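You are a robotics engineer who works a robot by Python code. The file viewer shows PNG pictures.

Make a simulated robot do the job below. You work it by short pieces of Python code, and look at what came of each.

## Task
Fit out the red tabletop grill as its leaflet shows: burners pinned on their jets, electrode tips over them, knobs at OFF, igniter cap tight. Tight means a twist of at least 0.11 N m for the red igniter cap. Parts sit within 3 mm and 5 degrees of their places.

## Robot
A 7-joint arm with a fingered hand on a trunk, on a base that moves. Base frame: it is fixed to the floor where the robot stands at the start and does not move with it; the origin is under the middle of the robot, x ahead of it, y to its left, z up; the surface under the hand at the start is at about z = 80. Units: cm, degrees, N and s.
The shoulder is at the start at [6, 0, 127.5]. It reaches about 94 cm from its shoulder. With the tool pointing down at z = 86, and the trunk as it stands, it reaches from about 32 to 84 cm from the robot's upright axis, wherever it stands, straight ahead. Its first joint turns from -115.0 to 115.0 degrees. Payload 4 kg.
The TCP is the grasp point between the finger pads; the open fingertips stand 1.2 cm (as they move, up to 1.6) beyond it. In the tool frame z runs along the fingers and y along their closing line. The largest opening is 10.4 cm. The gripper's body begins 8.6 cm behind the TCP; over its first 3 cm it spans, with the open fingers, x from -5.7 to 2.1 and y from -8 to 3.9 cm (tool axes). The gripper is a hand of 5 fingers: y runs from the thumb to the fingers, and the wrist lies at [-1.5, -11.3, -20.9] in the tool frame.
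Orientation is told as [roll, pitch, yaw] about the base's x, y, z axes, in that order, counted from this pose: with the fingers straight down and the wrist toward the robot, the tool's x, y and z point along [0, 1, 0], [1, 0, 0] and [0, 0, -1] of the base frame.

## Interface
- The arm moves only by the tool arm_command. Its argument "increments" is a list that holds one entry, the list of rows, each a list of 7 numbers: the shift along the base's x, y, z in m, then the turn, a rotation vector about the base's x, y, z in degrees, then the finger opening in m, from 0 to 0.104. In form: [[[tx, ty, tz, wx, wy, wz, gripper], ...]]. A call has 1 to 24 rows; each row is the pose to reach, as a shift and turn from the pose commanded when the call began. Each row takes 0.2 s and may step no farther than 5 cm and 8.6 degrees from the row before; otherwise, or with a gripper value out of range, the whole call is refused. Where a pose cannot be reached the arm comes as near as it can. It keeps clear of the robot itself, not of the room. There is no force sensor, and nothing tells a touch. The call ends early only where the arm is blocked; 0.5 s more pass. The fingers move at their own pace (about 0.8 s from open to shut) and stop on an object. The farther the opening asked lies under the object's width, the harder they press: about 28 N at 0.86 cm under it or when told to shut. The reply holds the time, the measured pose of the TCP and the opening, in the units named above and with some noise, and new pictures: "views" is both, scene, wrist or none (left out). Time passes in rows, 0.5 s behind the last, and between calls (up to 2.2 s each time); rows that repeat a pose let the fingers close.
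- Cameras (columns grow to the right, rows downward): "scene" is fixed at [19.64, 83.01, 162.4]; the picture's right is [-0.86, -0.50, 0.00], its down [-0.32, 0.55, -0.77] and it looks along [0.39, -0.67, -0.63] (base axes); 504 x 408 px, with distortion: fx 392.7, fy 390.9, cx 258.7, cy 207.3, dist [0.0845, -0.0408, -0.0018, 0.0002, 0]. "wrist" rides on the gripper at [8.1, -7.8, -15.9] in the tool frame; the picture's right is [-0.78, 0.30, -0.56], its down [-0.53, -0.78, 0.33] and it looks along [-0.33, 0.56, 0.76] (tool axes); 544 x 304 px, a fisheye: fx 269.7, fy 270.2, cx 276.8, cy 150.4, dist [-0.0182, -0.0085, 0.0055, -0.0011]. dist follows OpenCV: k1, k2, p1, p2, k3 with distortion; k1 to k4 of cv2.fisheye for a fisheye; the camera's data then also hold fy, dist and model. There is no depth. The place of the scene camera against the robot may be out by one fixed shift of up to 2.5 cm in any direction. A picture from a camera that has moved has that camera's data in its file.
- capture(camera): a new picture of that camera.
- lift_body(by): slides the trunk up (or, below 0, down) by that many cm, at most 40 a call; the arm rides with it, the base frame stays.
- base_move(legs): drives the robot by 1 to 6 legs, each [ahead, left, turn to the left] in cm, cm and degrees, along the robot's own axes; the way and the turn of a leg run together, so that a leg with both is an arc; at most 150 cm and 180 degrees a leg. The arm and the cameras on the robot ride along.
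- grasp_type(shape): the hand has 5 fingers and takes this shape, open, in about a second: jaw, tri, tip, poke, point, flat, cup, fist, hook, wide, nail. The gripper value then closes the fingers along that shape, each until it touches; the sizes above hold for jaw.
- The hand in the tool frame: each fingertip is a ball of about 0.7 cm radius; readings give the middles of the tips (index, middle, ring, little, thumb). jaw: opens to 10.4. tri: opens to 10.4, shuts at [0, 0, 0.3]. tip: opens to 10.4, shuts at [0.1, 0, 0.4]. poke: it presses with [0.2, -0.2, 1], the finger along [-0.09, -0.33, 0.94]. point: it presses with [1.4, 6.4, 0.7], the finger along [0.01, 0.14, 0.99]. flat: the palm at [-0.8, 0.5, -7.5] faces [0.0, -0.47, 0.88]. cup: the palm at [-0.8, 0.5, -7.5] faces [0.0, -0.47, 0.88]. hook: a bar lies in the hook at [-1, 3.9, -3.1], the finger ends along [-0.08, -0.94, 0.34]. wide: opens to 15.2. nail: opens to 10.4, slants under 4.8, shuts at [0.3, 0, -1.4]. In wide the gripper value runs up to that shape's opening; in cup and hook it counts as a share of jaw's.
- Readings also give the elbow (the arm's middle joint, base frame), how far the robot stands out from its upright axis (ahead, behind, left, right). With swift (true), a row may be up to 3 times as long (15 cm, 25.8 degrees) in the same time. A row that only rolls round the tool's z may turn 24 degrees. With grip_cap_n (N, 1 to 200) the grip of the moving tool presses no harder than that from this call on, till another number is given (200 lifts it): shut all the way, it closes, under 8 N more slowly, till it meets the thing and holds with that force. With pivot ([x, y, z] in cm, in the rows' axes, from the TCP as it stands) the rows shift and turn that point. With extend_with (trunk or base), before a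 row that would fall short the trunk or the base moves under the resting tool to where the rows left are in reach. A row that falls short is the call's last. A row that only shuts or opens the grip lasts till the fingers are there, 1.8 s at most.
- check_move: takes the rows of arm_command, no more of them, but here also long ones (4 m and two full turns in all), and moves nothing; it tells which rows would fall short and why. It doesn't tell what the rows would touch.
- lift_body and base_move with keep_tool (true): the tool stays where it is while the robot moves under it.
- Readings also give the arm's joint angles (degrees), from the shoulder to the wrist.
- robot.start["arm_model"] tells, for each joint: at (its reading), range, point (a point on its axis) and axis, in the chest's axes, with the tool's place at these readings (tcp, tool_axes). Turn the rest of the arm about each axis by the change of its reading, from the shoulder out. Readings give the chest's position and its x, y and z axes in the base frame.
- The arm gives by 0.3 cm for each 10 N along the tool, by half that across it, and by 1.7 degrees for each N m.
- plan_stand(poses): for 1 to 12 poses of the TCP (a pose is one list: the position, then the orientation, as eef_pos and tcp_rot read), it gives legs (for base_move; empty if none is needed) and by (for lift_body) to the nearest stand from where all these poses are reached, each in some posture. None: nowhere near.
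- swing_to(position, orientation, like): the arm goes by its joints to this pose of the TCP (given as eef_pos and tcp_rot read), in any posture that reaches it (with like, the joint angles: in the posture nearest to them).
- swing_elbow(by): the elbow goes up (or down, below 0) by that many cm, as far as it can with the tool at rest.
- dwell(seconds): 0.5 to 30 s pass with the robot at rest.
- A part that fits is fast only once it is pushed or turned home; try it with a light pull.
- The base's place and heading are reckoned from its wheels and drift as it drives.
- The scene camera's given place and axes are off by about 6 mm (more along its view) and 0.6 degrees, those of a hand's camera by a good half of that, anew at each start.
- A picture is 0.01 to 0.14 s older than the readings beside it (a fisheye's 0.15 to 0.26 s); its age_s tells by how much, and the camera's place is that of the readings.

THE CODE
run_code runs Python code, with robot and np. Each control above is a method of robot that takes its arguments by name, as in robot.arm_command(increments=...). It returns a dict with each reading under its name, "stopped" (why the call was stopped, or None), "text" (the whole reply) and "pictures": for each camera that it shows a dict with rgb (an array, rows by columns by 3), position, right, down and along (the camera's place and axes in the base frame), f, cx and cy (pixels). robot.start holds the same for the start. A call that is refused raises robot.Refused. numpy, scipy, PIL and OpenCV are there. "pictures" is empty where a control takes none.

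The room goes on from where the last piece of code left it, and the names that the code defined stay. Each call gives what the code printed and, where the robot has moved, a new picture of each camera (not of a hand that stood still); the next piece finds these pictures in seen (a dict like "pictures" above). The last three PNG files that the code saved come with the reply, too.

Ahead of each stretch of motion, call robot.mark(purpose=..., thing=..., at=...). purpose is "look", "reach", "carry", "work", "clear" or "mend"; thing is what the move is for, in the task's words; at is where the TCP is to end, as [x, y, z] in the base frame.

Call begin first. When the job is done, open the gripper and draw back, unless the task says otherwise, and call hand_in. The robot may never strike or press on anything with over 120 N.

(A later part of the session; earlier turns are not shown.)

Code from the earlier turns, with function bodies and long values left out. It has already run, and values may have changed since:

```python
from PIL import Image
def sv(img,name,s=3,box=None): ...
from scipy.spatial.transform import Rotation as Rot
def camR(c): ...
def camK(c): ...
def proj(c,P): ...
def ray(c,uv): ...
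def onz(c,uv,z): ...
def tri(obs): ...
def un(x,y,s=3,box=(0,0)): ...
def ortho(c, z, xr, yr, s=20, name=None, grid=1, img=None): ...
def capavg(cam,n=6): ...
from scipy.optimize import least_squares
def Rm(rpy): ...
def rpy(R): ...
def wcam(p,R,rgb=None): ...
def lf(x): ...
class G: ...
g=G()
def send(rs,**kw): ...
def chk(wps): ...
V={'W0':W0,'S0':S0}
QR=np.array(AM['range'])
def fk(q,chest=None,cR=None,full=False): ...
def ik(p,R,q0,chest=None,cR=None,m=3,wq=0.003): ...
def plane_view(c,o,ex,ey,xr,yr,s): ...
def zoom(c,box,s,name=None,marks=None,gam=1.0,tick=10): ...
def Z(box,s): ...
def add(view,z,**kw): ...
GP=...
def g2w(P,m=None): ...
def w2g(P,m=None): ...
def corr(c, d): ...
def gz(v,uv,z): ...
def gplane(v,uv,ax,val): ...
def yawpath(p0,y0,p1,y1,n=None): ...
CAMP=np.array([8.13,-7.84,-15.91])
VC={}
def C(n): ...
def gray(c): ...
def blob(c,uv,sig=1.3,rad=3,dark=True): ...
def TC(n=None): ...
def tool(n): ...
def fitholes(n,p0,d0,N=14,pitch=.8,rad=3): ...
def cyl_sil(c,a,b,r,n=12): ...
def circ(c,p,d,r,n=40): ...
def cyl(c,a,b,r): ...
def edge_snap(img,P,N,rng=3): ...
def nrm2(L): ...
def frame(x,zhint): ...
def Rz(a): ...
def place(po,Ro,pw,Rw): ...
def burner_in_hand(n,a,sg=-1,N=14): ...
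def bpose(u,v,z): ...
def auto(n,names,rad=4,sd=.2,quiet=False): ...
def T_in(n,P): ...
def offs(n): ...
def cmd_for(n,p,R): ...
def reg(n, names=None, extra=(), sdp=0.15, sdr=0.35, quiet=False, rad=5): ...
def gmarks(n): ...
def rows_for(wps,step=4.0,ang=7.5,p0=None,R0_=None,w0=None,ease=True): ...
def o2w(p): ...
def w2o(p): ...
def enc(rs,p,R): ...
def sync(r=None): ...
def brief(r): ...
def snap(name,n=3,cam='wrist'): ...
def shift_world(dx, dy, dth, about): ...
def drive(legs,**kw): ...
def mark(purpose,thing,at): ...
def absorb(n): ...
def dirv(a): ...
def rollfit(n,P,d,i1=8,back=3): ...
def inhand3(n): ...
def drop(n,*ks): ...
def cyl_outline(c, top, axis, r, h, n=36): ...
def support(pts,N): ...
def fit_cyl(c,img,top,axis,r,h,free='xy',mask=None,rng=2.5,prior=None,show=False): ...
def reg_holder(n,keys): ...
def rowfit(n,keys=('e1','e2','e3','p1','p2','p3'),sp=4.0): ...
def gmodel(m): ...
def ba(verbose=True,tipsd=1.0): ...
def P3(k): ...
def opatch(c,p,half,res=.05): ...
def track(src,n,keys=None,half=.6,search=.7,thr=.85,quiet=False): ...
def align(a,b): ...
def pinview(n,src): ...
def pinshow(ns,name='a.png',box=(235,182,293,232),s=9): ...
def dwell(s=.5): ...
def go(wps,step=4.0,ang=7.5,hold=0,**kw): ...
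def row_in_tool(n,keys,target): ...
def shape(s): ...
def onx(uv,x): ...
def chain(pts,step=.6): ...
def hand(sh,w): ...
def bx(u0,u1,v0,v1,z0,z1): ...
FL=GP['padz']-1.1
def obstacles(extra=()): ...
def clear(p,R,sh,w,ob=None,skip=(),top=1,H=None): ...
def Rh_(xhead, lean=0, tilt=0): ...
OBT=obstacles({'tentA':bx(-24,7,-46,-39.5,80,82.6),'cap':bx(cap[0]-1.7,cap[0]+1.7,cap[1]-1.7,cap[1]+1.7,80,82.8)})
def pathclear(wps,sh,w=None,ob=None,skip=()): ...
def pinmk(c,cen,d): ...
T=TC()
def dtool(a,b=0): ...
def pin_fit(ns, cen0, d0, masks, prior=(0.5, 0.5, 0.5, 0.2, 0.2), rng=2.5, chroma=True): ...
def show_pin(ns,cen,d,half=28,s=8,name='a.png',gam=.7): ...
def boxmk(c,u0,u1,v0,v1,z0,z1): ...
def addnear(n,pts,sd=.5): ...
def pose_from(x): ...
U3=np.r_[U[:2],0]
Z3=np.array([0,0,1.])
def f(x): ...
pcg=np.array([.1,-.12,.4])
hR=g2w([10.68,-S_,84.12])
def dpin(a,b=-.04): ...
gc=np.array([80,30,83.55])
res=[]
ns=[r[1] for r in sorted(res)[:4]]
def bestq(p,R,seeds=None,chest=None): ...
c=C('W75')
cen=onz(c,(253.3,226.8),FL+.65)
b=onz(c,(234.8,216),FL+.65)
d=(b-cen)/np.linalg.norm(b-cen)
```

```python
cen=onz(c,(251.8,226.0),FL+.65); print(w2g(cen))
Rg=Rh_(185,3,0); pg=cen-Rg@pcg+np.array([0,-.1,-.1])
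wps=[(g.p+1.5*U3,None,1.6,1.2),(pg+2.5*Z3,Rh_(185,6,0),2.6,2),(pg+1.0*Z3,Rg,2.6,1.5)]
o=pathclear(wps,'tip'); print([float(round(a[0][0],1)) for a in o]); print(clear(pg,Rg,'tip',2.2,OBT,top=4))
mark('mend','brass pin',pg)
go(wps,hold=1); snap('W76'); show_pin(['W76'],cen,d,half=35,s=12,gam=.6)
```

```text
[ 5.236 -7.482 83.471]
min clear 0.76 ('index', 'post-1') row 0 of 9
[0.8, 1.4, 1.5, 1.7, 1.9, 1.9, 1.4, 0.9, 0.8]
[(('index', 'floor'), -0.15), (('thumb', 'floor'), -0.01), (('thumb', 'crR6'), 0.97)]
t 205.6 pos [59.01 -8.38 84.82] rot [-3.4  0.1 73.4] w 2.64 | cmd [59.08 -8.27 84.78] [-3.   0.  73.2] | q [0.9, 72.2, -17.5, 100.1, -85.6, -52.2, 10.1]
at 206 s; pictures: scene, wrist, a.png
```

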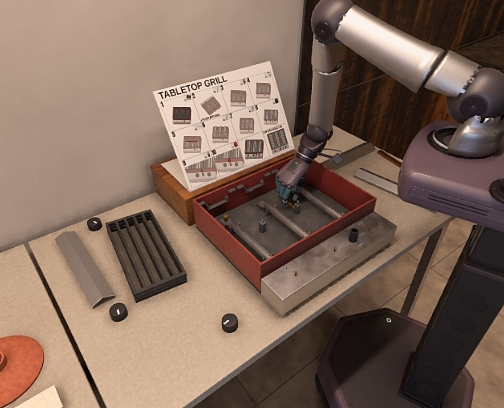

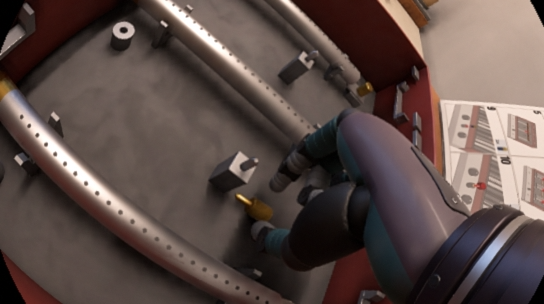

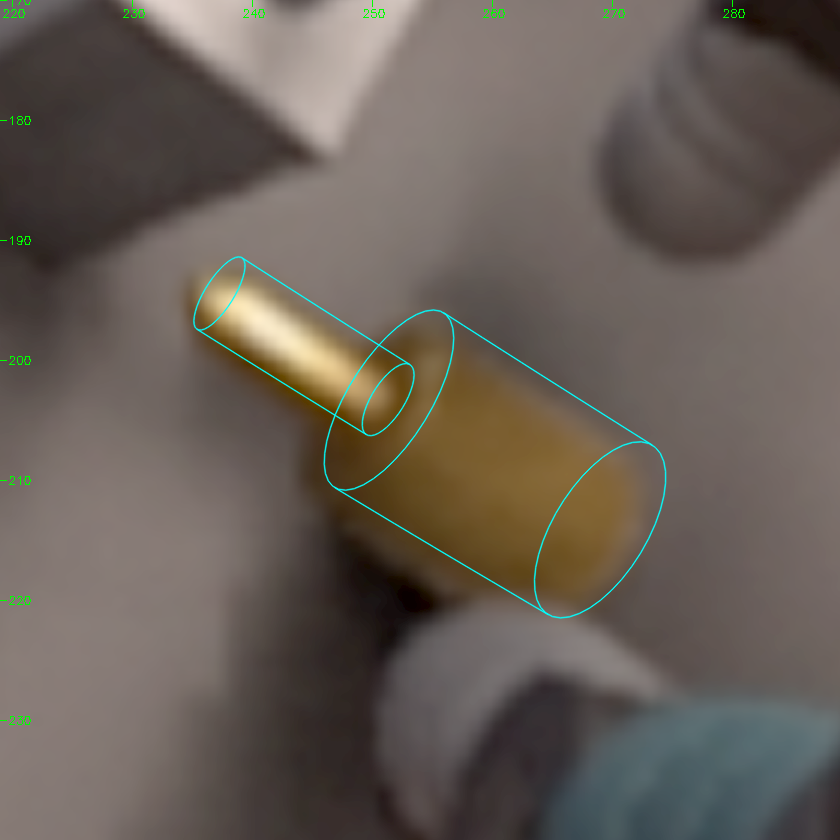

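```python
cen=onz(C('W76'),(258.8,209.2),FL+.65); pg,_=cmd_for('W76',cen-Rg@pcg,Rg); pg[2]=83.7; print(pg)
go([(pg,None,1.9,.5)]); go([(None,None,0)],grip_cap_n=5); print(np.array(g.last['fingertips'])[[0,4]]); snap('W77')
go([(g.p+1.2*Z3+.3*U3,None,None,.6),(g.p+6*Z3+.5*U3,None,None,2)],hold=1); snap('W78'); print(np.array(g.last['fingertips'])[[0,4]])
dt=Rg.T@d
Image.fromarray(np.hstack([zoom(V[n],(233,180,288,230),8,gam=.6,marks=pinmk(T,pcg,dt)) for n in('W77','W78')])).save('a.png')
Pl=g2w([-22.7,7.3,88.28]); Rl=Rh_(12,3,0); pl=Pl-Rl@pcg; print(pl)
wps=[(g2w([3,-4,97]),Rh_(150,0,5),None),(g2w([-4,4,98]),Rh_(90,0,15),None),(g2w([-12,7,98]),Rh_(35,0,8),None),(pl+8*Z3,Rl,None),(pl+1*Z3,None,None,2.5)]
o=pathclear(wps,'tip',1.2); r=chk(wps)
```

```text
[58.992 -8.284 83.7  ]
t 206.9 pos [58.89 -8.28 83.73] rot [-3.4  0.1 73.4] w 1.92 | cmd [58.99 -8.28 83.7 ] [-3.   0.  73.2] | q [1.3, 73.9, -17.0, 99.1, -84.8, -51.9, 9.1] 
t 208.2 pos [58.88 -8.29 83.74] rot [-3.4  0.1 73.4] w 1.0 | cmd [58.99 -8.28 83.7 ] [-3.   0.  73.2] | q [1.3, 73.9, -17.0, 99.1, -84.8, -51.9, 9.1] 
[[ 0.08  1.12  0.35]
 [ 0.01 -1.32  0.34]]
t 210.1 pos [59.4  -8.5  89.58] rot [-3.  -0.2 73.3] w 0.98 | cmd [59.46 -8.47 89.7 ] [-3.   0.  73.2] | q [-0.2, 65.0, -19.6, 103.8, -90.1, -53.8, 14.8] 
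[[ 0.08  1.12  0.35]
 [ 0.01 -1.32  0.34]]
[38.433 15.747 88.685]
min clear 0.98 ('index', 'panel') row 50 of 51
every row is in reach
fingertips at the last pose, as now bent (base frame): [[38.4, 14.7, 89.3], [38.0, 16.1, 95.4], [36.5, 16.7, 96.2], [35.3, 16.9, 96.8], [38.7, 17.1, 89.4]]
at 210 s; pictures: scene, wrist, a.png
```

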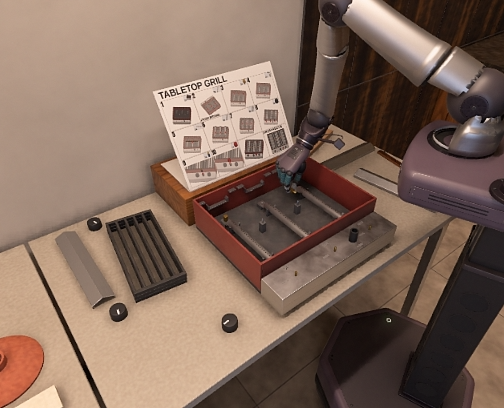

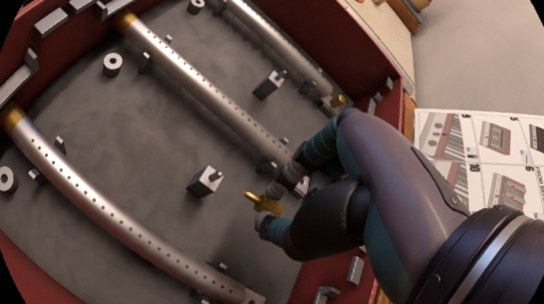

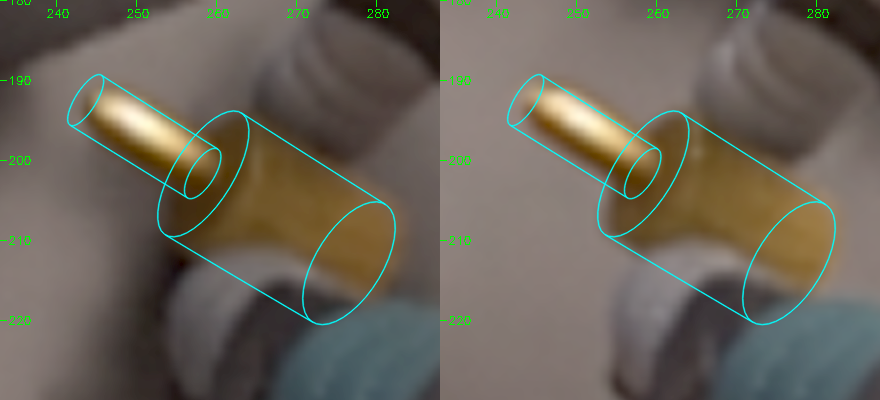

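```python
mark('mend','brass pin',pl)
go(wps,hold=1); snap('W79'); print(np.array(g.last['fingertips'])[[0,4]])
c=C('W79'); zoom(V['W79'],(0,0,544,304),2,'b.png',gam=.7,marks=boxmk(c,-24.3,-16.05,-21.5,21.5,87.5,87.6)+gmarks('W79'),tick=0)
zoom(V['W79'],(233,180,288,230),8,'a.png',gam=.6,marks=pinmk(T,pcg,dt));
```

```text
t 214.0 pos [52.97  7.12 97.94] rot [ -0.9  13.4 -35.7] w 0.98 | cmd [53.09  7.27 98.  ] [ -0.7  13.3 -35.7] | q [-61.3, 47.9, -33.1, 121.0, 5.5, 10.2, 68.8] 
t 217.3 pos [38.31 15.79 89.7 ] rot [ -3.1  -0.1 -99.7] w 0.98 | cmd [38.43 15.75 89.68] [ -3.    0.  -99.8] | q [-88.7, 71.9, -36.1, 100.9, 31.6, 57.5, 134.1] 
[[ 0.08  1.12  0.35]
 [ 0.01 -1.32  0.34]]
at 217 s; pictures: scene, wrist, b.png, a.png
```

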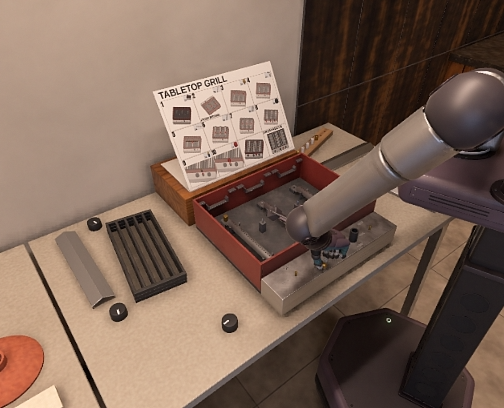

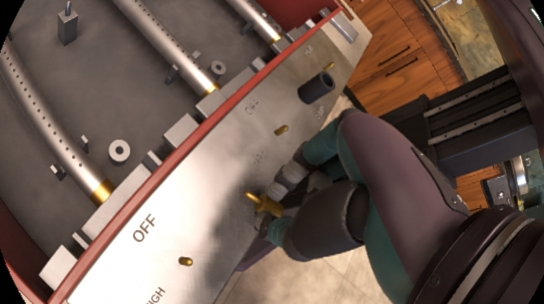

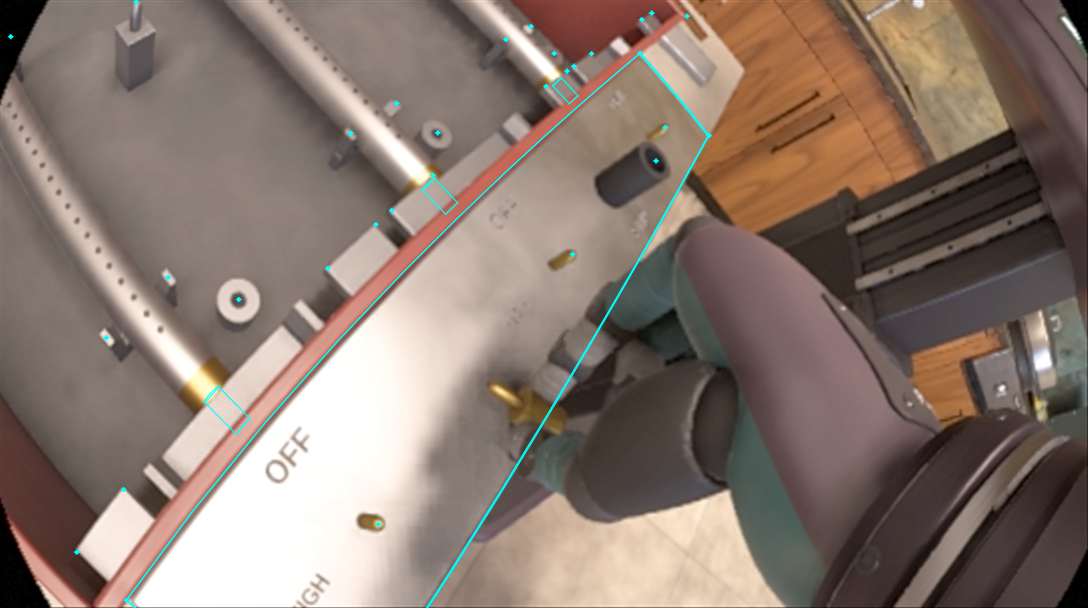

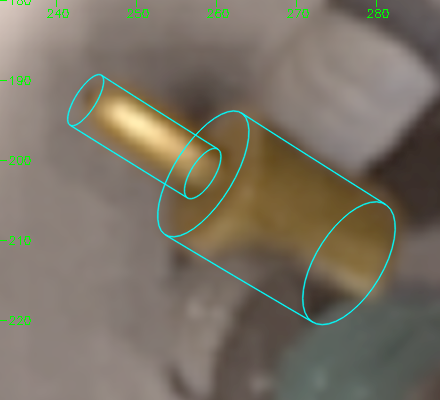

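```python
P=Pl.copy()
wps=[(P+1.0*Z3-Rh_(12,l,0)@pcg,Rh_(12,l,0),2.8) for l in(-15,-35,-55,-70,-80)]
r=chk(wps)
q=np.array(g.last['joint angles'])
for w in wps:
    q,e=ik(w[0],w[1],q); print(q.round(0),round(e,2))
print(bestq(wps[-1][0],wps[-1][1]), bestq(g.p,g.R,seeds=[[-80,72,0,100,150,-55,10],[-60,72,20,100,100,-40,60],[-60,72,20,100,-120,-40,-60]]))
```

```text
would fall short: row 2, 3, 4, 5 (row 2: the arm would meet the robot's body; short by 0.1 cm and 9.0 degrees; another posture of the arm reaches the last pose; with extend_with the robot looks for a place from which the rows are in reach)
fingertips at the last pose, as now bent (base frame): [[38.4, 14.7, 89.3], [32.5, 17.0, 89.5], [31.6, 17.6, 87.9], [30.9, 17.7, 86.8], [38.7, 17.1, 89.2]]
[-103.   77.  -41.  104.   32.   52.  150.] 0.0
[-109.   82.  -41.  102.   26.   51.  169.] 2.92
[-109.   91.  -49.   97.   30.   55.  169.] 11.29
[-109.  152. -126.   71.   87.  112.  169.] 11.97
[-109.  152. -127.   71.   80.  112.  169.] 13.57
(26, array([-85.,  93.,   5.,  81., 131., -89.,  83.])) (30, array([-34.,  69.,  30., 101., 134., -64.,  13.]))
at 217 s; pictures: scene, wrist
```

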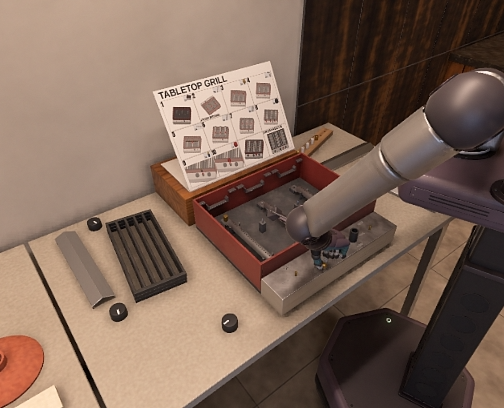

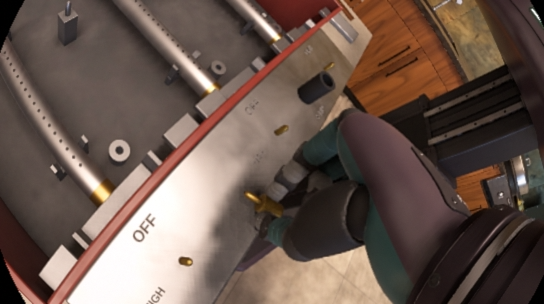

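```python
auto('W79',['sockL','sockM','stemL','stemM'],rad=4); addnear('W79',[(68.3,1.5),(175,66.5),(84,138.8),(53,168.5)],.6); reg('W79')
print(w2g(tool('W79')[0]))
p=g.p.copy(); p[2]=88.55
go([(p,None,None,.4)]); print(np.array(g.last['fingertips'])[[0,4]]); go([(None,None,1.55)]); snap('W80'); VC['W80']=VC['W79'].copy()
zoom(V['W80'],(233,180,288,230),10,'a.png',gam=.6,marks=pinmk(T,pcg,dt));
```

```text
W79 {'sockL': ([-0.2, 0.4], 95), 'sockM': ([-0.4, 0.7], 49), 'stemL': ([5.0, 5.9], 13), 'stemM': ([-7.7, -4.0], 12)}
W79 reg [-0.24  0.17  0.02  0.38  0.45  0.44] res {'sockL': [0.3, 0.1], 'sockM': [-0.1, -0.2], 'stemL': [-3.0, -5.4], 'stemM': [8.1, 3.7], 'pegL': [-1.0, -0.7], 'fMl': [-0.0, 0.2], 'fLr': [-0.2, 0.1], 'fLl': [-0.3, 0.9]} offs [ 0.22 -0.2   0.02] [ 0.69 -0.36  0.09]
[-23.03    7.266  89.667]
t 218.4 pos [38.3  15.75 88.75] rot [ -3.1  -0.1 -99.7] w 0.98 | cmd [38.43 15.75 88.55] [ -3.    0.  -99.8] | q [-88.2, 73.3, -35.4, 100.0, 32.0, 56.9, 134.2] 
[[ 0.08  1.12  0.35]
 [-0.09 -1.15  0.36]]
t 219.7 pos [38.33 15.78 88.72] rot [ -3.   -0.1 -99.7] w 1.61 | cmd [38.43 15.75 88.55] [ -3.    0.  -99.8] | q [-88.2, 73.4, -35.4, 100.0, 32.0, 56.9, 134.3]
at 220 s; pictures: scene, wrist, a.png
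```

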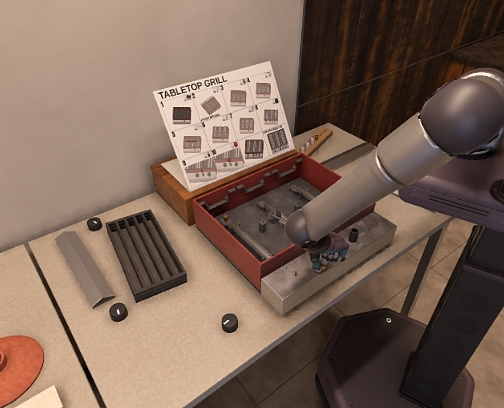

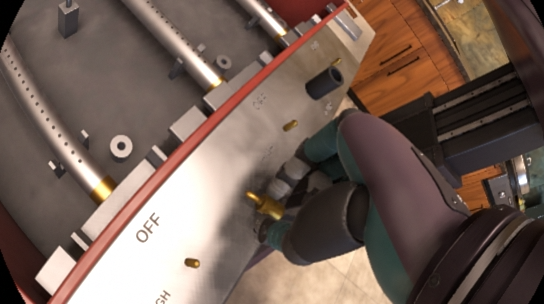

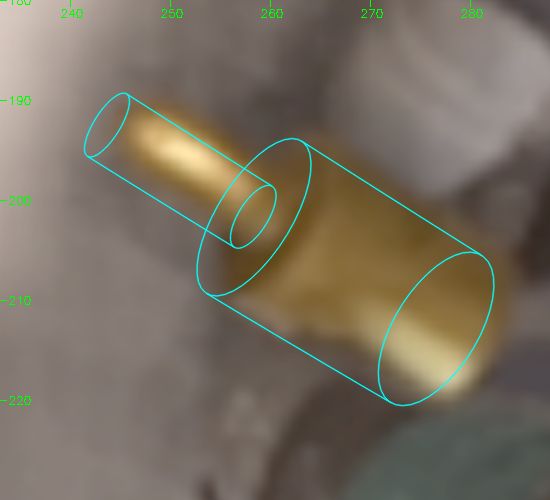

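```python
drop('W79','stemL','stemM'); reg('W79'); VC['W80']=VC['W79'].copy()
p,R=tool('W80'); cen=p+R@np.array([-.08,-.1,.38]); d=R@dt; d[2]=0; d/=np.linalg.norm(d); print(w2g(cen))
go([(g.p+.5*Z3,None,2.4,.5),(g.p+4*Z3,None,2.8,2),(g.p+12*Z3-2*U3,None,None)],hold=1); snap('W81'); VC['W81']=VC['W79'].copy(); show_pin(['W81'],cen,d,half=25,s=14)
Re=Rh_(12,-55,0); pe=cen+12*Z3-3*U3
qa=np.array(g.last['joint angles']); qb,e=ik(pe,Re,[-75,80,8,90,125,-80,70]); print(qa,qb.round(0),e)
for t in np.linspace(0,1,9):
    a,A,pts=fk(qa+(qb-qa)*t,full=True); print(round(t,2),w2g(a).round(0),rpy(A).round(0),clear(a,A,'tip',2.8,OBT),'wrist',pts[5].round(0),'elbow',pts[3].round(0))
```

```text
W79 reg [ 0.06  0.   -0.06  0.11  0.01 -0.04] res {'sockL': [0.1, -0.1], 'sockM': [0.0, 0.0], 'pegL': [-0.3, -0.2], 'fMl': [-0.1, 0.5], 'fLr': [-0.2, 0.0], 'fLl': [-0.1, 0.3]} offs [ 0.28 -0.14 -0.18] [ 0.08 -0.25 -0.25]
[-23.082   7.263  88.551]
t 222.4 pos [ 36.6   16.5  100.54] rot [ -3.1  -0.1 -99.8] w 3.09 | cmd [ 36.58  16.49 100.55] [ -3.    0.  -99.8] | q [-96.2, 56.9, -44.0, 107.8, 25.5, 67.1, 135.6] 
[-96.2  56.9 -44.  107.8  25.5  67.1 135.6] [-75.  63.  17. 105. 133. -82.  68.] 0.0006084077442843252
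0.0 [-25.   7. 100.] [  -3.   -0. -100.] (np.float64(10.398063182663707), 'index', 'front') wrist [ 38.  28. 121.] elbow [ 16.  21. 147.]
0.12 [-28.  15.  95.] [ -4.  19. -96.] (np.float64(6.56497679446474), 'index', 'panel') wrist [ 37.  28. 119.] elbow [ 17.  22. 147.]
0.25 [-30.  21.  93.] [  1.  35. -92.] (np.float64(5.653267461972324), 'index', 'panel') wrist [ 35.  29. 116.] elbow [ 18.  22. 147.]
0.38 [-31.  26.  92.] [ 13.  46. -87.] (np.float64(5.32432313685586), 'index', 'panel') wrist [ 32.  29. 114.] elbow [ 20.  22. 146.]
0.5 [-29.  28.  93.] [ 30.  50. -81.] (np.float64(4.7182269828811245), 'index', 'panel') wrist [ 30.  30. 113.] elbow [ 21.  22. 146.]
0.62 [-26.  26.  94.] [ 44.  45. -79.] (np.float64(4.164357799672907), 'index', 'panel') wrist [ 27.  30. 112.] elbow [ 23.  23. 145.]
0.75 [-24.  22.  95.] [ 52.  35. -83.] (np.float64(5.2540896362202885), 'index', 'panel') wrist [ 25.  30. 111.] elbow [ 24.  23. 145.]
0.88 [-24.  15.  97.] [ 55.  19. -91.] (np.float64(6.556637347482604), 'index', 'stemL') wrist [ 22.  31. 111.] elbow [ 26.  22. 145.]
1.0 [-26.   7. 101.] [  55.   -0. -100.] (np.float64(11.4446756037811), 'index', 'front') wrist [ 20.  31. 111.] elbow [ 27.  22. 144.]
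at 222 s; pictures: scene, wrist, a.png
```

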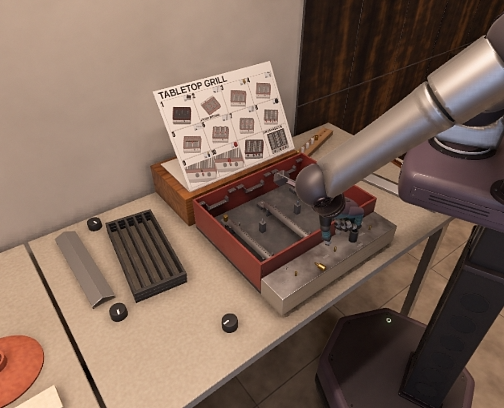

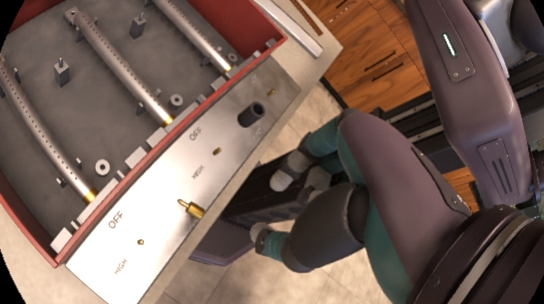

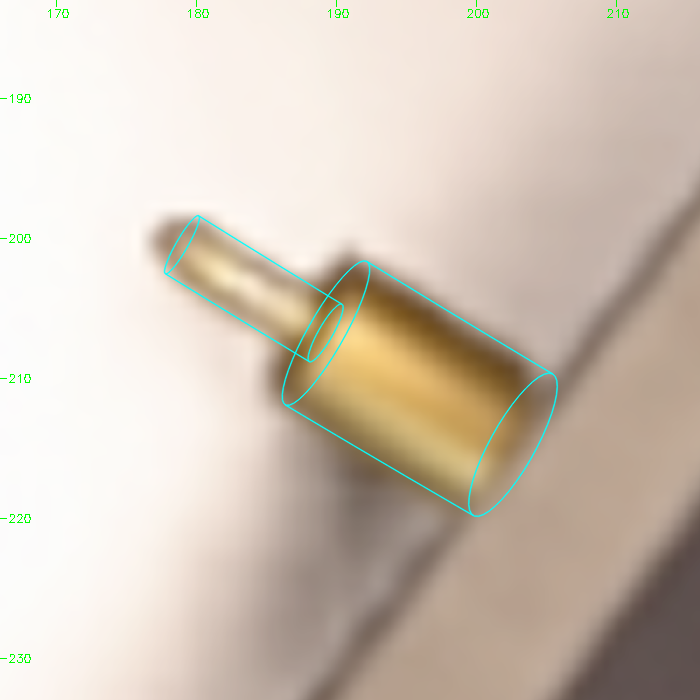

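```python
print(g.odo)
def swing(p,R,like=None):
    kw=dict(position=[float(a) for a in w2o(p)],orientation=[float(a) for a in rpy(Rz(-g.odo[2])@R)])
    if like is not None: kw['like']=[float(a) for a in like]
    r=robot.swing_to(**kw); g.last=r; print(r['text'][:400])
    if r['stopped']: sync(r); raise RuntimeError('stopped')
    g.p,g.R=np.array(p,float),R.copy(); brief(r); return r
try:
    swing(pe,Re,qb); snap('W82'); show_pin(['W82'],cen,d,half=25,s=14)
except robot.Refused as e: print('refused',e)
```

```text
[-0.097 -0.115  0.102]
time_s: 226.6
eef_pos: [35.53, 17.06, 100.62]
tcp_rot: [55.1, 0.0, -99.8]
width: 3.09
shape: tip
fingertips: [[-0.01, 2.04, 0.45], [-0.93, -0.38, -4.77], [-2.51, -0.69, -5.49], [-3.58, -0.91, -6.18], [-0.01, -2.18, 0.27]]
joint angles: [-74.9, 62.6, 16.3, 104.8, 132.9, -82.4, 67.4]
elbow: [26.98, 21.95, 144.52]
trunk travel left (down, up): [-86.3, 12.7]
robot x, y, heading: [12.49, -8.16, -0.1]
s
t 226.6 pos [ 35.4   17.01 100.62] rot [ 55.1   0.  -99.7] w 3.09 | cmd [ 35.38  17.08 100.55] [ 55.    0.  -99.8] | q [-74.9, 62.6, 16.3, 104.8, 132.9, -82.4, 67.4]
at 227 s; pictures: scene, wrist, a.png
```

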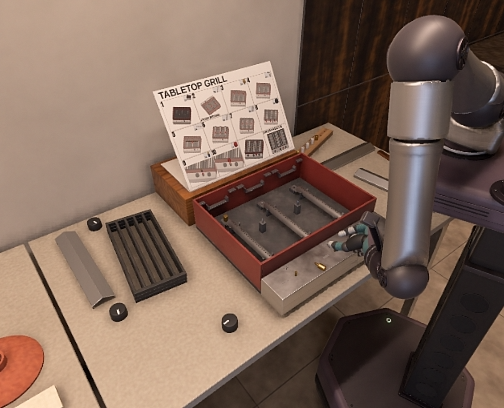

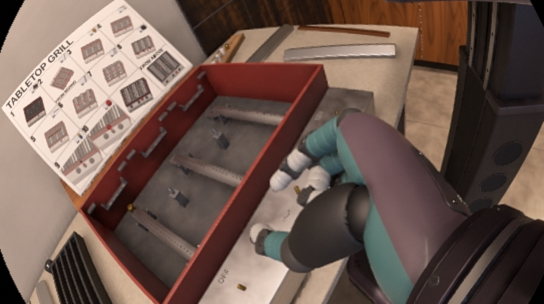

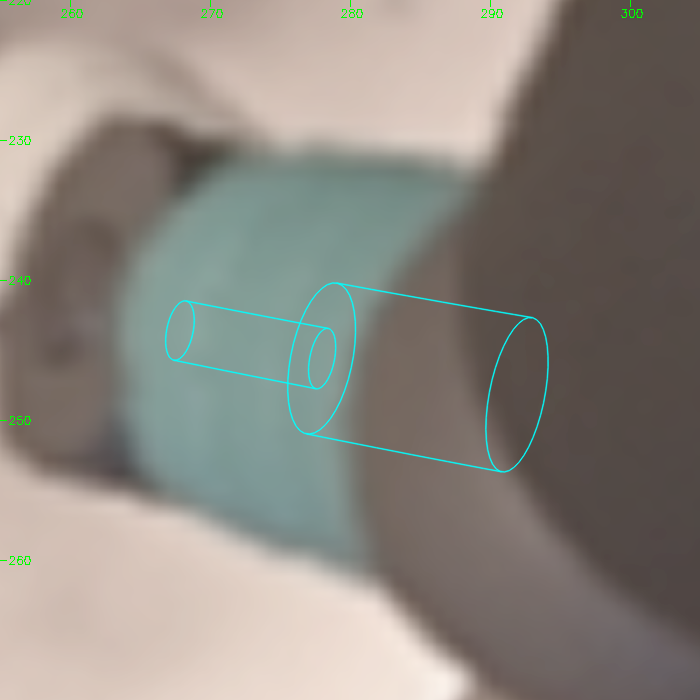

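```python
cen=onz(C('W81'),(195.0,210.0),88.4); print(w2g(cen))
Rg=Rh_(12,-80,0); pg=cen-Rg@pcg
wps=[(pg+5*Z3-1*U3,Rh_(12,-75,0),2.8,3),(pg+1.1*Z3,Rg,2.6,1.5)]
pathclear(wps,'tip'); print(clear(pg,Rg,'tip',2.,OBT,top=5)); r=chk(wps+[(pg,None)])
if 'every row' in r['text']:
    go(wps,hold=1); snap('W83'); show_pin(['W83'],cen,d,half=35,s=12); print(np.array(g.last['fingertips'])[[0,4]],T_in('W83',cen))
```

```text
[-22.976   7.219  88.4  ]
min clear 1.11 ('thumb', 'panel') row 9 of 10
[(('thumb', 'panel'), 0.01), (('index', 'panel'), 0.12), (('middle', 'panel'), 0.98)]
every row is in reach
fingertips at the last pose, as now bent (base frame): [[38.0, 13.7, 88.3], [33.3, 17.1, 88.3], [32.3, 17.6, 86.9], [31.5, 17.8, 85.9], [38.6, 18.0, 88.3]]
t 228.6 pos [37.78 15.97 89.41] rot [  79.6    0.2 -100. ] w 2.72 | cmd [37.82 15.83 89.47] [ 80.    0.  -99.8] | q [-84.0, 92.9, 5.9, 81.5, 130.6, -89.8, 83.5] 
[[-0.02  2.01  0.35]
 [ 0.02 -2.11  0.3 ]] [-1.079  0.01   0.715]
at 229 s; pictures: scene, wrist, a.png
```

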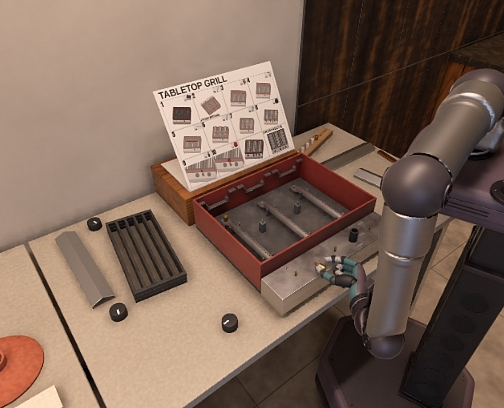

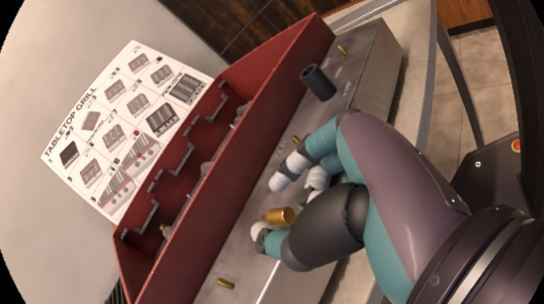

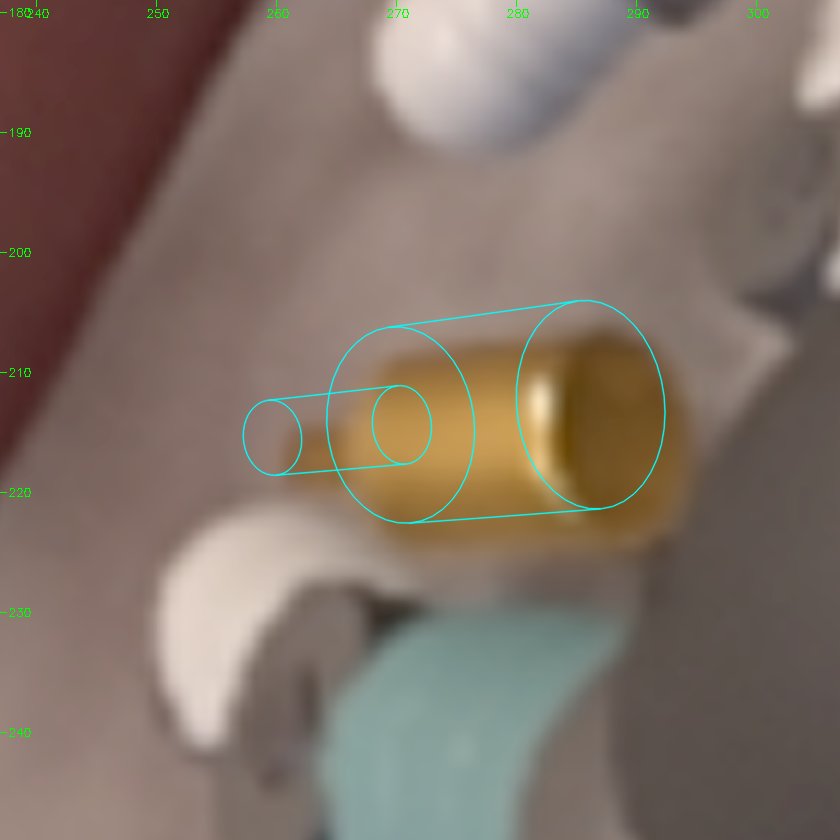

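```python
a=onz(C('W83'),(280.0,215.8),88.3); print(w2g(a),T_in('W83',a))
pg,_=cmd_for('W83',a-Rg@np.array([.1,-.1,.4]),Rg); print(pg,g.p)
pg[2]=g.p[2]-1.1
go([(pg,None,2.1,.5)],hold=1); snap('W84'); ft=np.array(g.last['fingertips']); print(ft[[0,4]])
dt=Rg.T@d
zoom(V['W84'],(235,175,300,235),13,'a.png',gam=.7,marks=pinmk(T,pcg,dt)+[circ(T,ft[i],ft[i]-CAMP,.66) for i in(0,4)]);
```

```text
[-23.177   7.335  88.3  ] [-1.208 -0.145  0.563]
[37.753 15.888 88.152] [37.819 15.831 89.471]
t 230.2 pos [37.77 15.98 88.32] rot [ 79.6  -0.  -99.9] w 2.15 | cmd [37.75 15.89 88.37] [ 80.    0.  -99.8] | q [-84.1, 94.8, 6.0, 79.3, 130.4, -90.0, 83.3] 
[[ 0.    1.72  0.35]
 [ 0.   -1.83  0.27]]
at 230 s; pictures: scene, wrist, a.png
```

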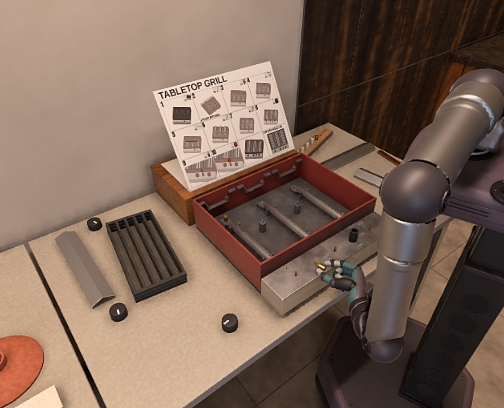

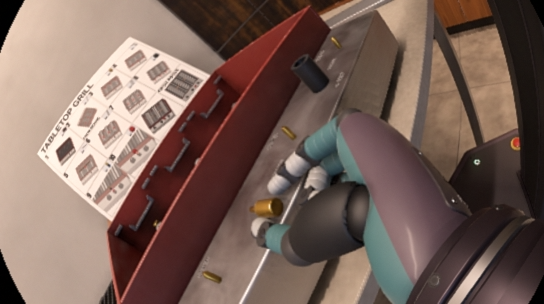

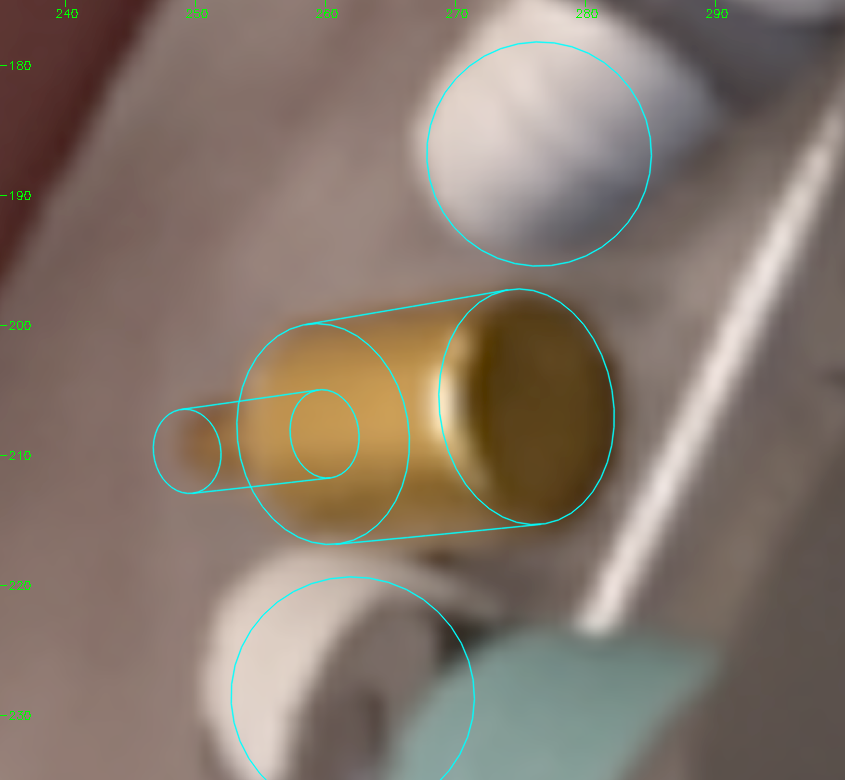

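```python
c=C('W84'); gm=gmodel(GP); print({k:np.round(gm[k],2).tolist() for k in gm if k[:4] in('stem','tube')})
def pmk(c):
    mk=boxmk(c,-24.3,-16.05,-21.5,21.5,87.59,87.6)
    for k in('stemL','stemM','stemR'): mk+=cyl(c,g2w([gm[k][0],gm[k][1],87.6]),g2w(gm[k]),.3)
    return mk+cyl(c,g2w([gm['tube'][0],gm['tube'][1],87.6]),g2w(gm['tube']),1.1)
zoom(V['W84'],(265,0,400,150),6,'a.png',gam=.7,marks=pmk(c)+gmarks('W84')); zoom(V['W84'],(150,235,280,304),7,'b.png',gam=.7,marks=pmk(c));
```

```text
{'stemL': [-20.67, 13.98, 89.02], 'stemM': [-20.67, 0.0, 89.02], 'stemR': [-20.67, -13.98, 89.02], 'tube': [-20.71, -6.99, 91.11]}
at 230 s; pictures: a.png, b.png
```

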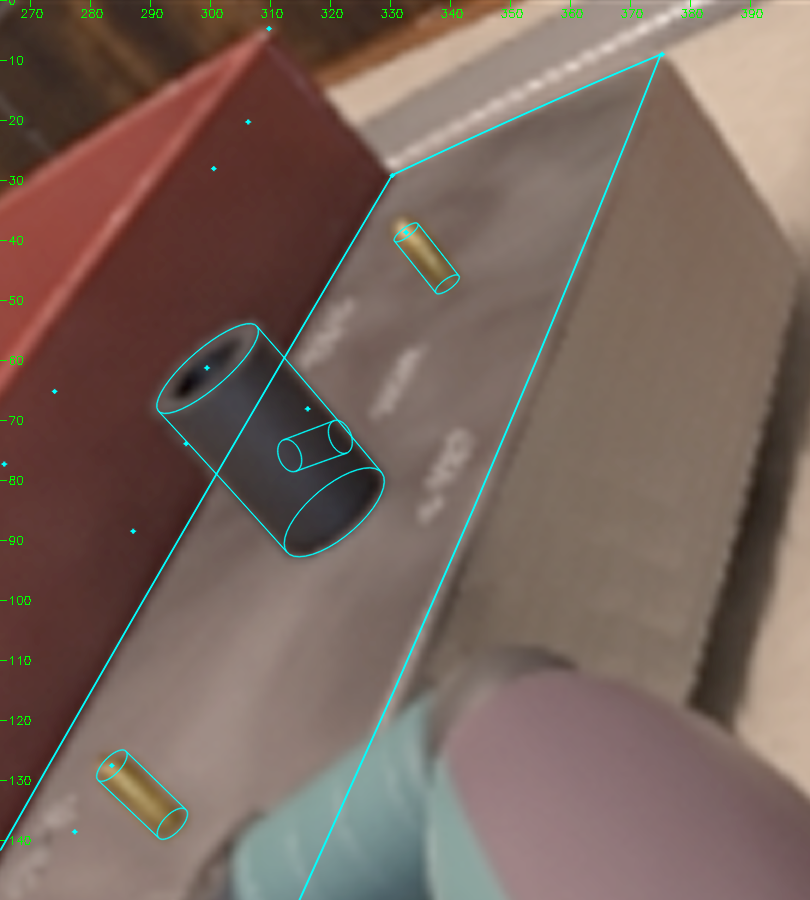

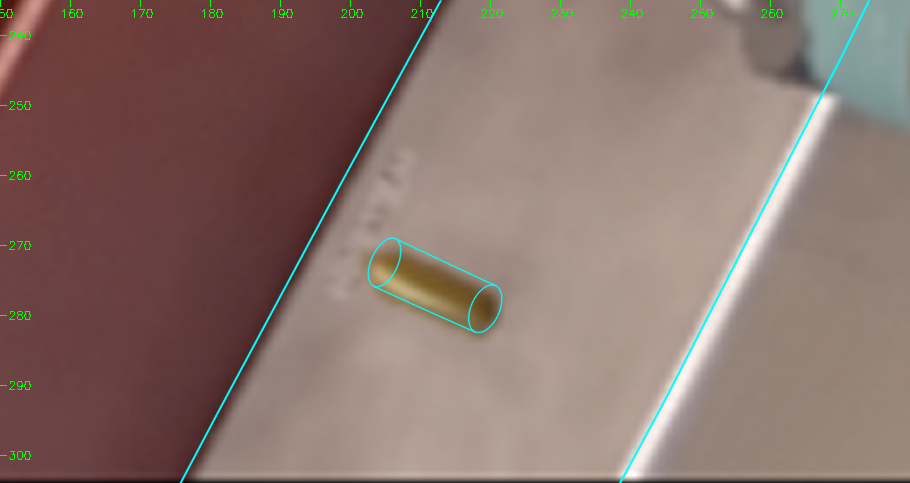

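```python
a=onz(C('W84'),(268.0,207.8),88.24); t=T_in('W84',a); print(w2g(a),t)
dlt=g.R@(t-np.array([.04,-.1,.42])); print(dlt)
go([(g.p+dlt,None,1.9,.3)]); print(np.array(g.last['fingertips'])[[0,4]]); snap('W85')
zoom(V['W85'],(235,175,300,235),13,'a.png',gam=.7,marks=pinmk(T,[.04,-.1,.42],dt)+[circ(T,ft[i],ft[i]-CAMP,.66) for i in(0,4)]);
```

```text
[-23.028   7.409  88.24 ] [ 0.01  -0.095  0.485]
[ 0.057 -0.015 -0.041]
t 231.3 pos [37.76 15.98 88.32] rot [ 79.6  -0.  -99.9] w 2.05 | cmd [37.81 15.87 88.33] [ 80.    0.  -99.8] | q [-84.1, 94.8, 6.0, 79.3, 130.4, -90.0, 83.3] 
[[ 0.06  1.27  0.18]
 [ 0.   -1.28  0.15]]
at 231 s; pictures: scene, wrist, a.png
```

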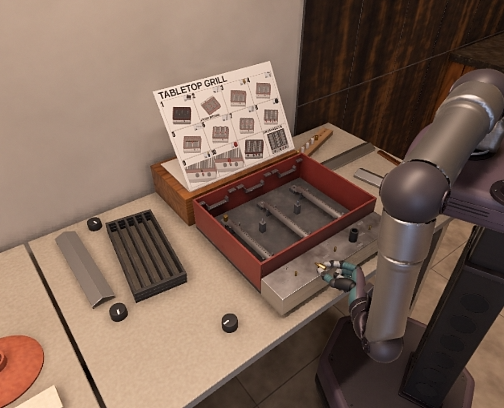

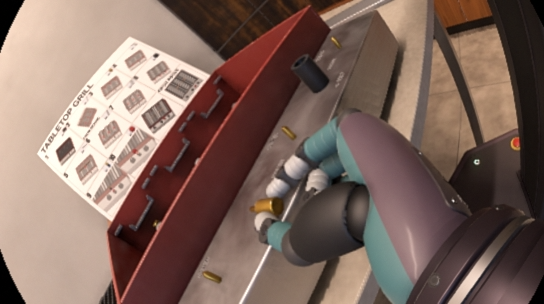

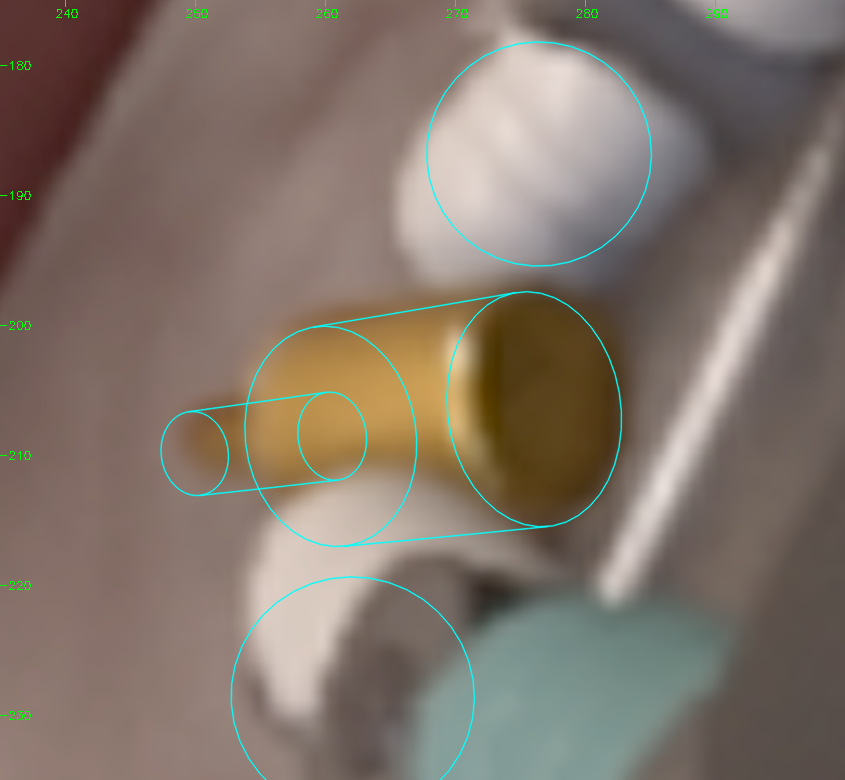

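```python
go([(None,None,0)],grip_cap_n=5); print(np.array(g.last['fingertips'])[[0,4]]); snap('W86')
go([(g.p+2*Z3,None,None,.7)],hold=1); snap('W87'); print(np.array(g.last['fingertips'])[[0,4]])
Image.fromarray(np.hstack([zoom(V[n],(238,182,292,230),9,gam=.7,marks=pinmk(T,[.04,-.1,.42],dt)) for n in('W86','W87')])).save('a.png')
Ri=Rh_(12,9,0); pi_=hR+(2.2+2.0)*Z3-Ri@pcg
wps=[(g.p+7*Z3,Rh_(12,-65,0),None,3),(g2w([-15,2,99]),Rh_(12,-35,0),None),(g2w([0,-9,98]),Rh_(12,-8,0),None),(pi_+5*Z3-2.5*U3,Rh_(12,3,0),None),(pi_,Ri,None,2)]
o=pathclear(wps,'tip',1.2); r=chk(wps+[(pi_-3.3*Z3,None)])
q=np.array(g.last['joint angles'])
for w in wps: q,e=ik(w[0],w[1],q); print(q.round(0),round(e,2))
```

```text
t 231.7 pos [37.76 15.98 88.32] rot [ 79.6  -0.  -99.9] w 2.05 | cmd [37.81 15.87 88.33] [ 80.    0.  -99.8] | q [-84.1, 94.8, 6.0, 79.3, 130.4, -90.0, 83.3] 
[[ 0.06  1.27  0.18]
 [ 0.   -1.28  0.15]]
t 233.2 pos [37.84 15.8  90.23] rot [ 80.   -0.1 -99.8] w 2.04 | cmd [37.81 15.87 90.33] [ 80.    0.  -99.8] | q [-84.7, 91.5, 5.2, 82.9, 131.3, -89.7, 83.3] 
[[ 0.06  1.27  0.18]
 [ 0.   -1.28  0.15]]
min clear 1.92 ('index', 'glBR1') row 32 of 33
every row is in reach
fingertips at the last pose, as now bent (base frame): [[61.5, -17.7, 85.2], [61.8, -16.1, 91.2], [60.3, -15.7, 92.1], [59.2, -15.4, 92.8], [61.8, -15.1, 85.2]]
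[-78.  72.  11. 101. 130. -83.  75.] 0.0
[-53.  52.  12. 120. 123. -62.  48.] 0.0
[-14.  47.   7. 118. 120. -48.  -4.] 0.0
[  1.  57.   7. 102. 123. -51. -30.] 0.0
[  3.  68.   8.  89. 126. -56. -38.] 0.0
at 233 s; pictures: scene, wrist, a.png
```

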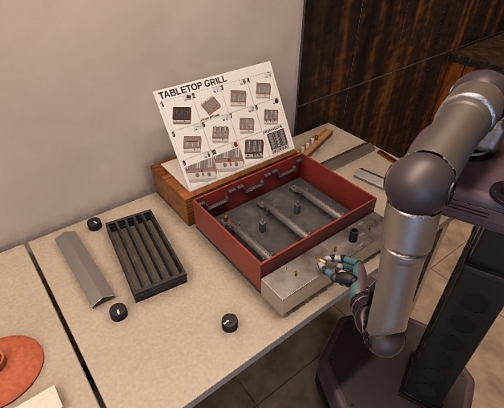

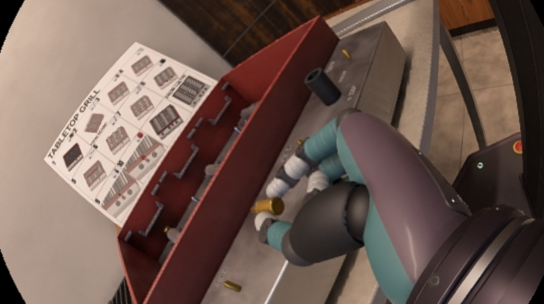

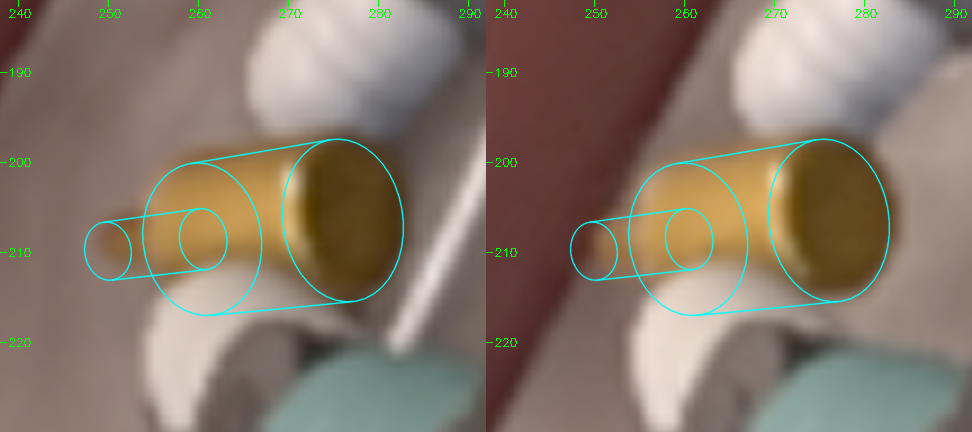

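```python
mark('carry','brass pin',hR+1.3*Z3)
go(wps,hold=1); snap('W88'); print(np.array(g.last['fingertips'])[[0,4]])
ct=np.array([.03,-.02,.42]); print(dt)
zoom(V['W88'],(0,0,544,304),2,'b.png',gam=.7,marks=gmarks('W88'),tick=0)
zoom(V['W88'],(215,175,295,245),11,'a.png',gam=.6,marks=pinmk(T,ct,dt)+[circ(C('W88'),hR,[0,0,1],.37)]);
```

```text
t 238.2 pos [ 61.43 -16.4   88.69] rot [  -8.8   -0.1 -100. ] w 1.74 | cmd [ 61.55 -16.43  88.73] [ -9.   -0.  -99.8] | q [3.1, 68.0, 8.7, 88.8, 125.5, -56.3, -37.1] 
[[ 0.16  1.18  0.28]
 [ 0.11 -1.29  0.25]]
[ 0.174 -0.001  0.985]
at 238 s; pictures: scene, wrist, b.png, a.png
```

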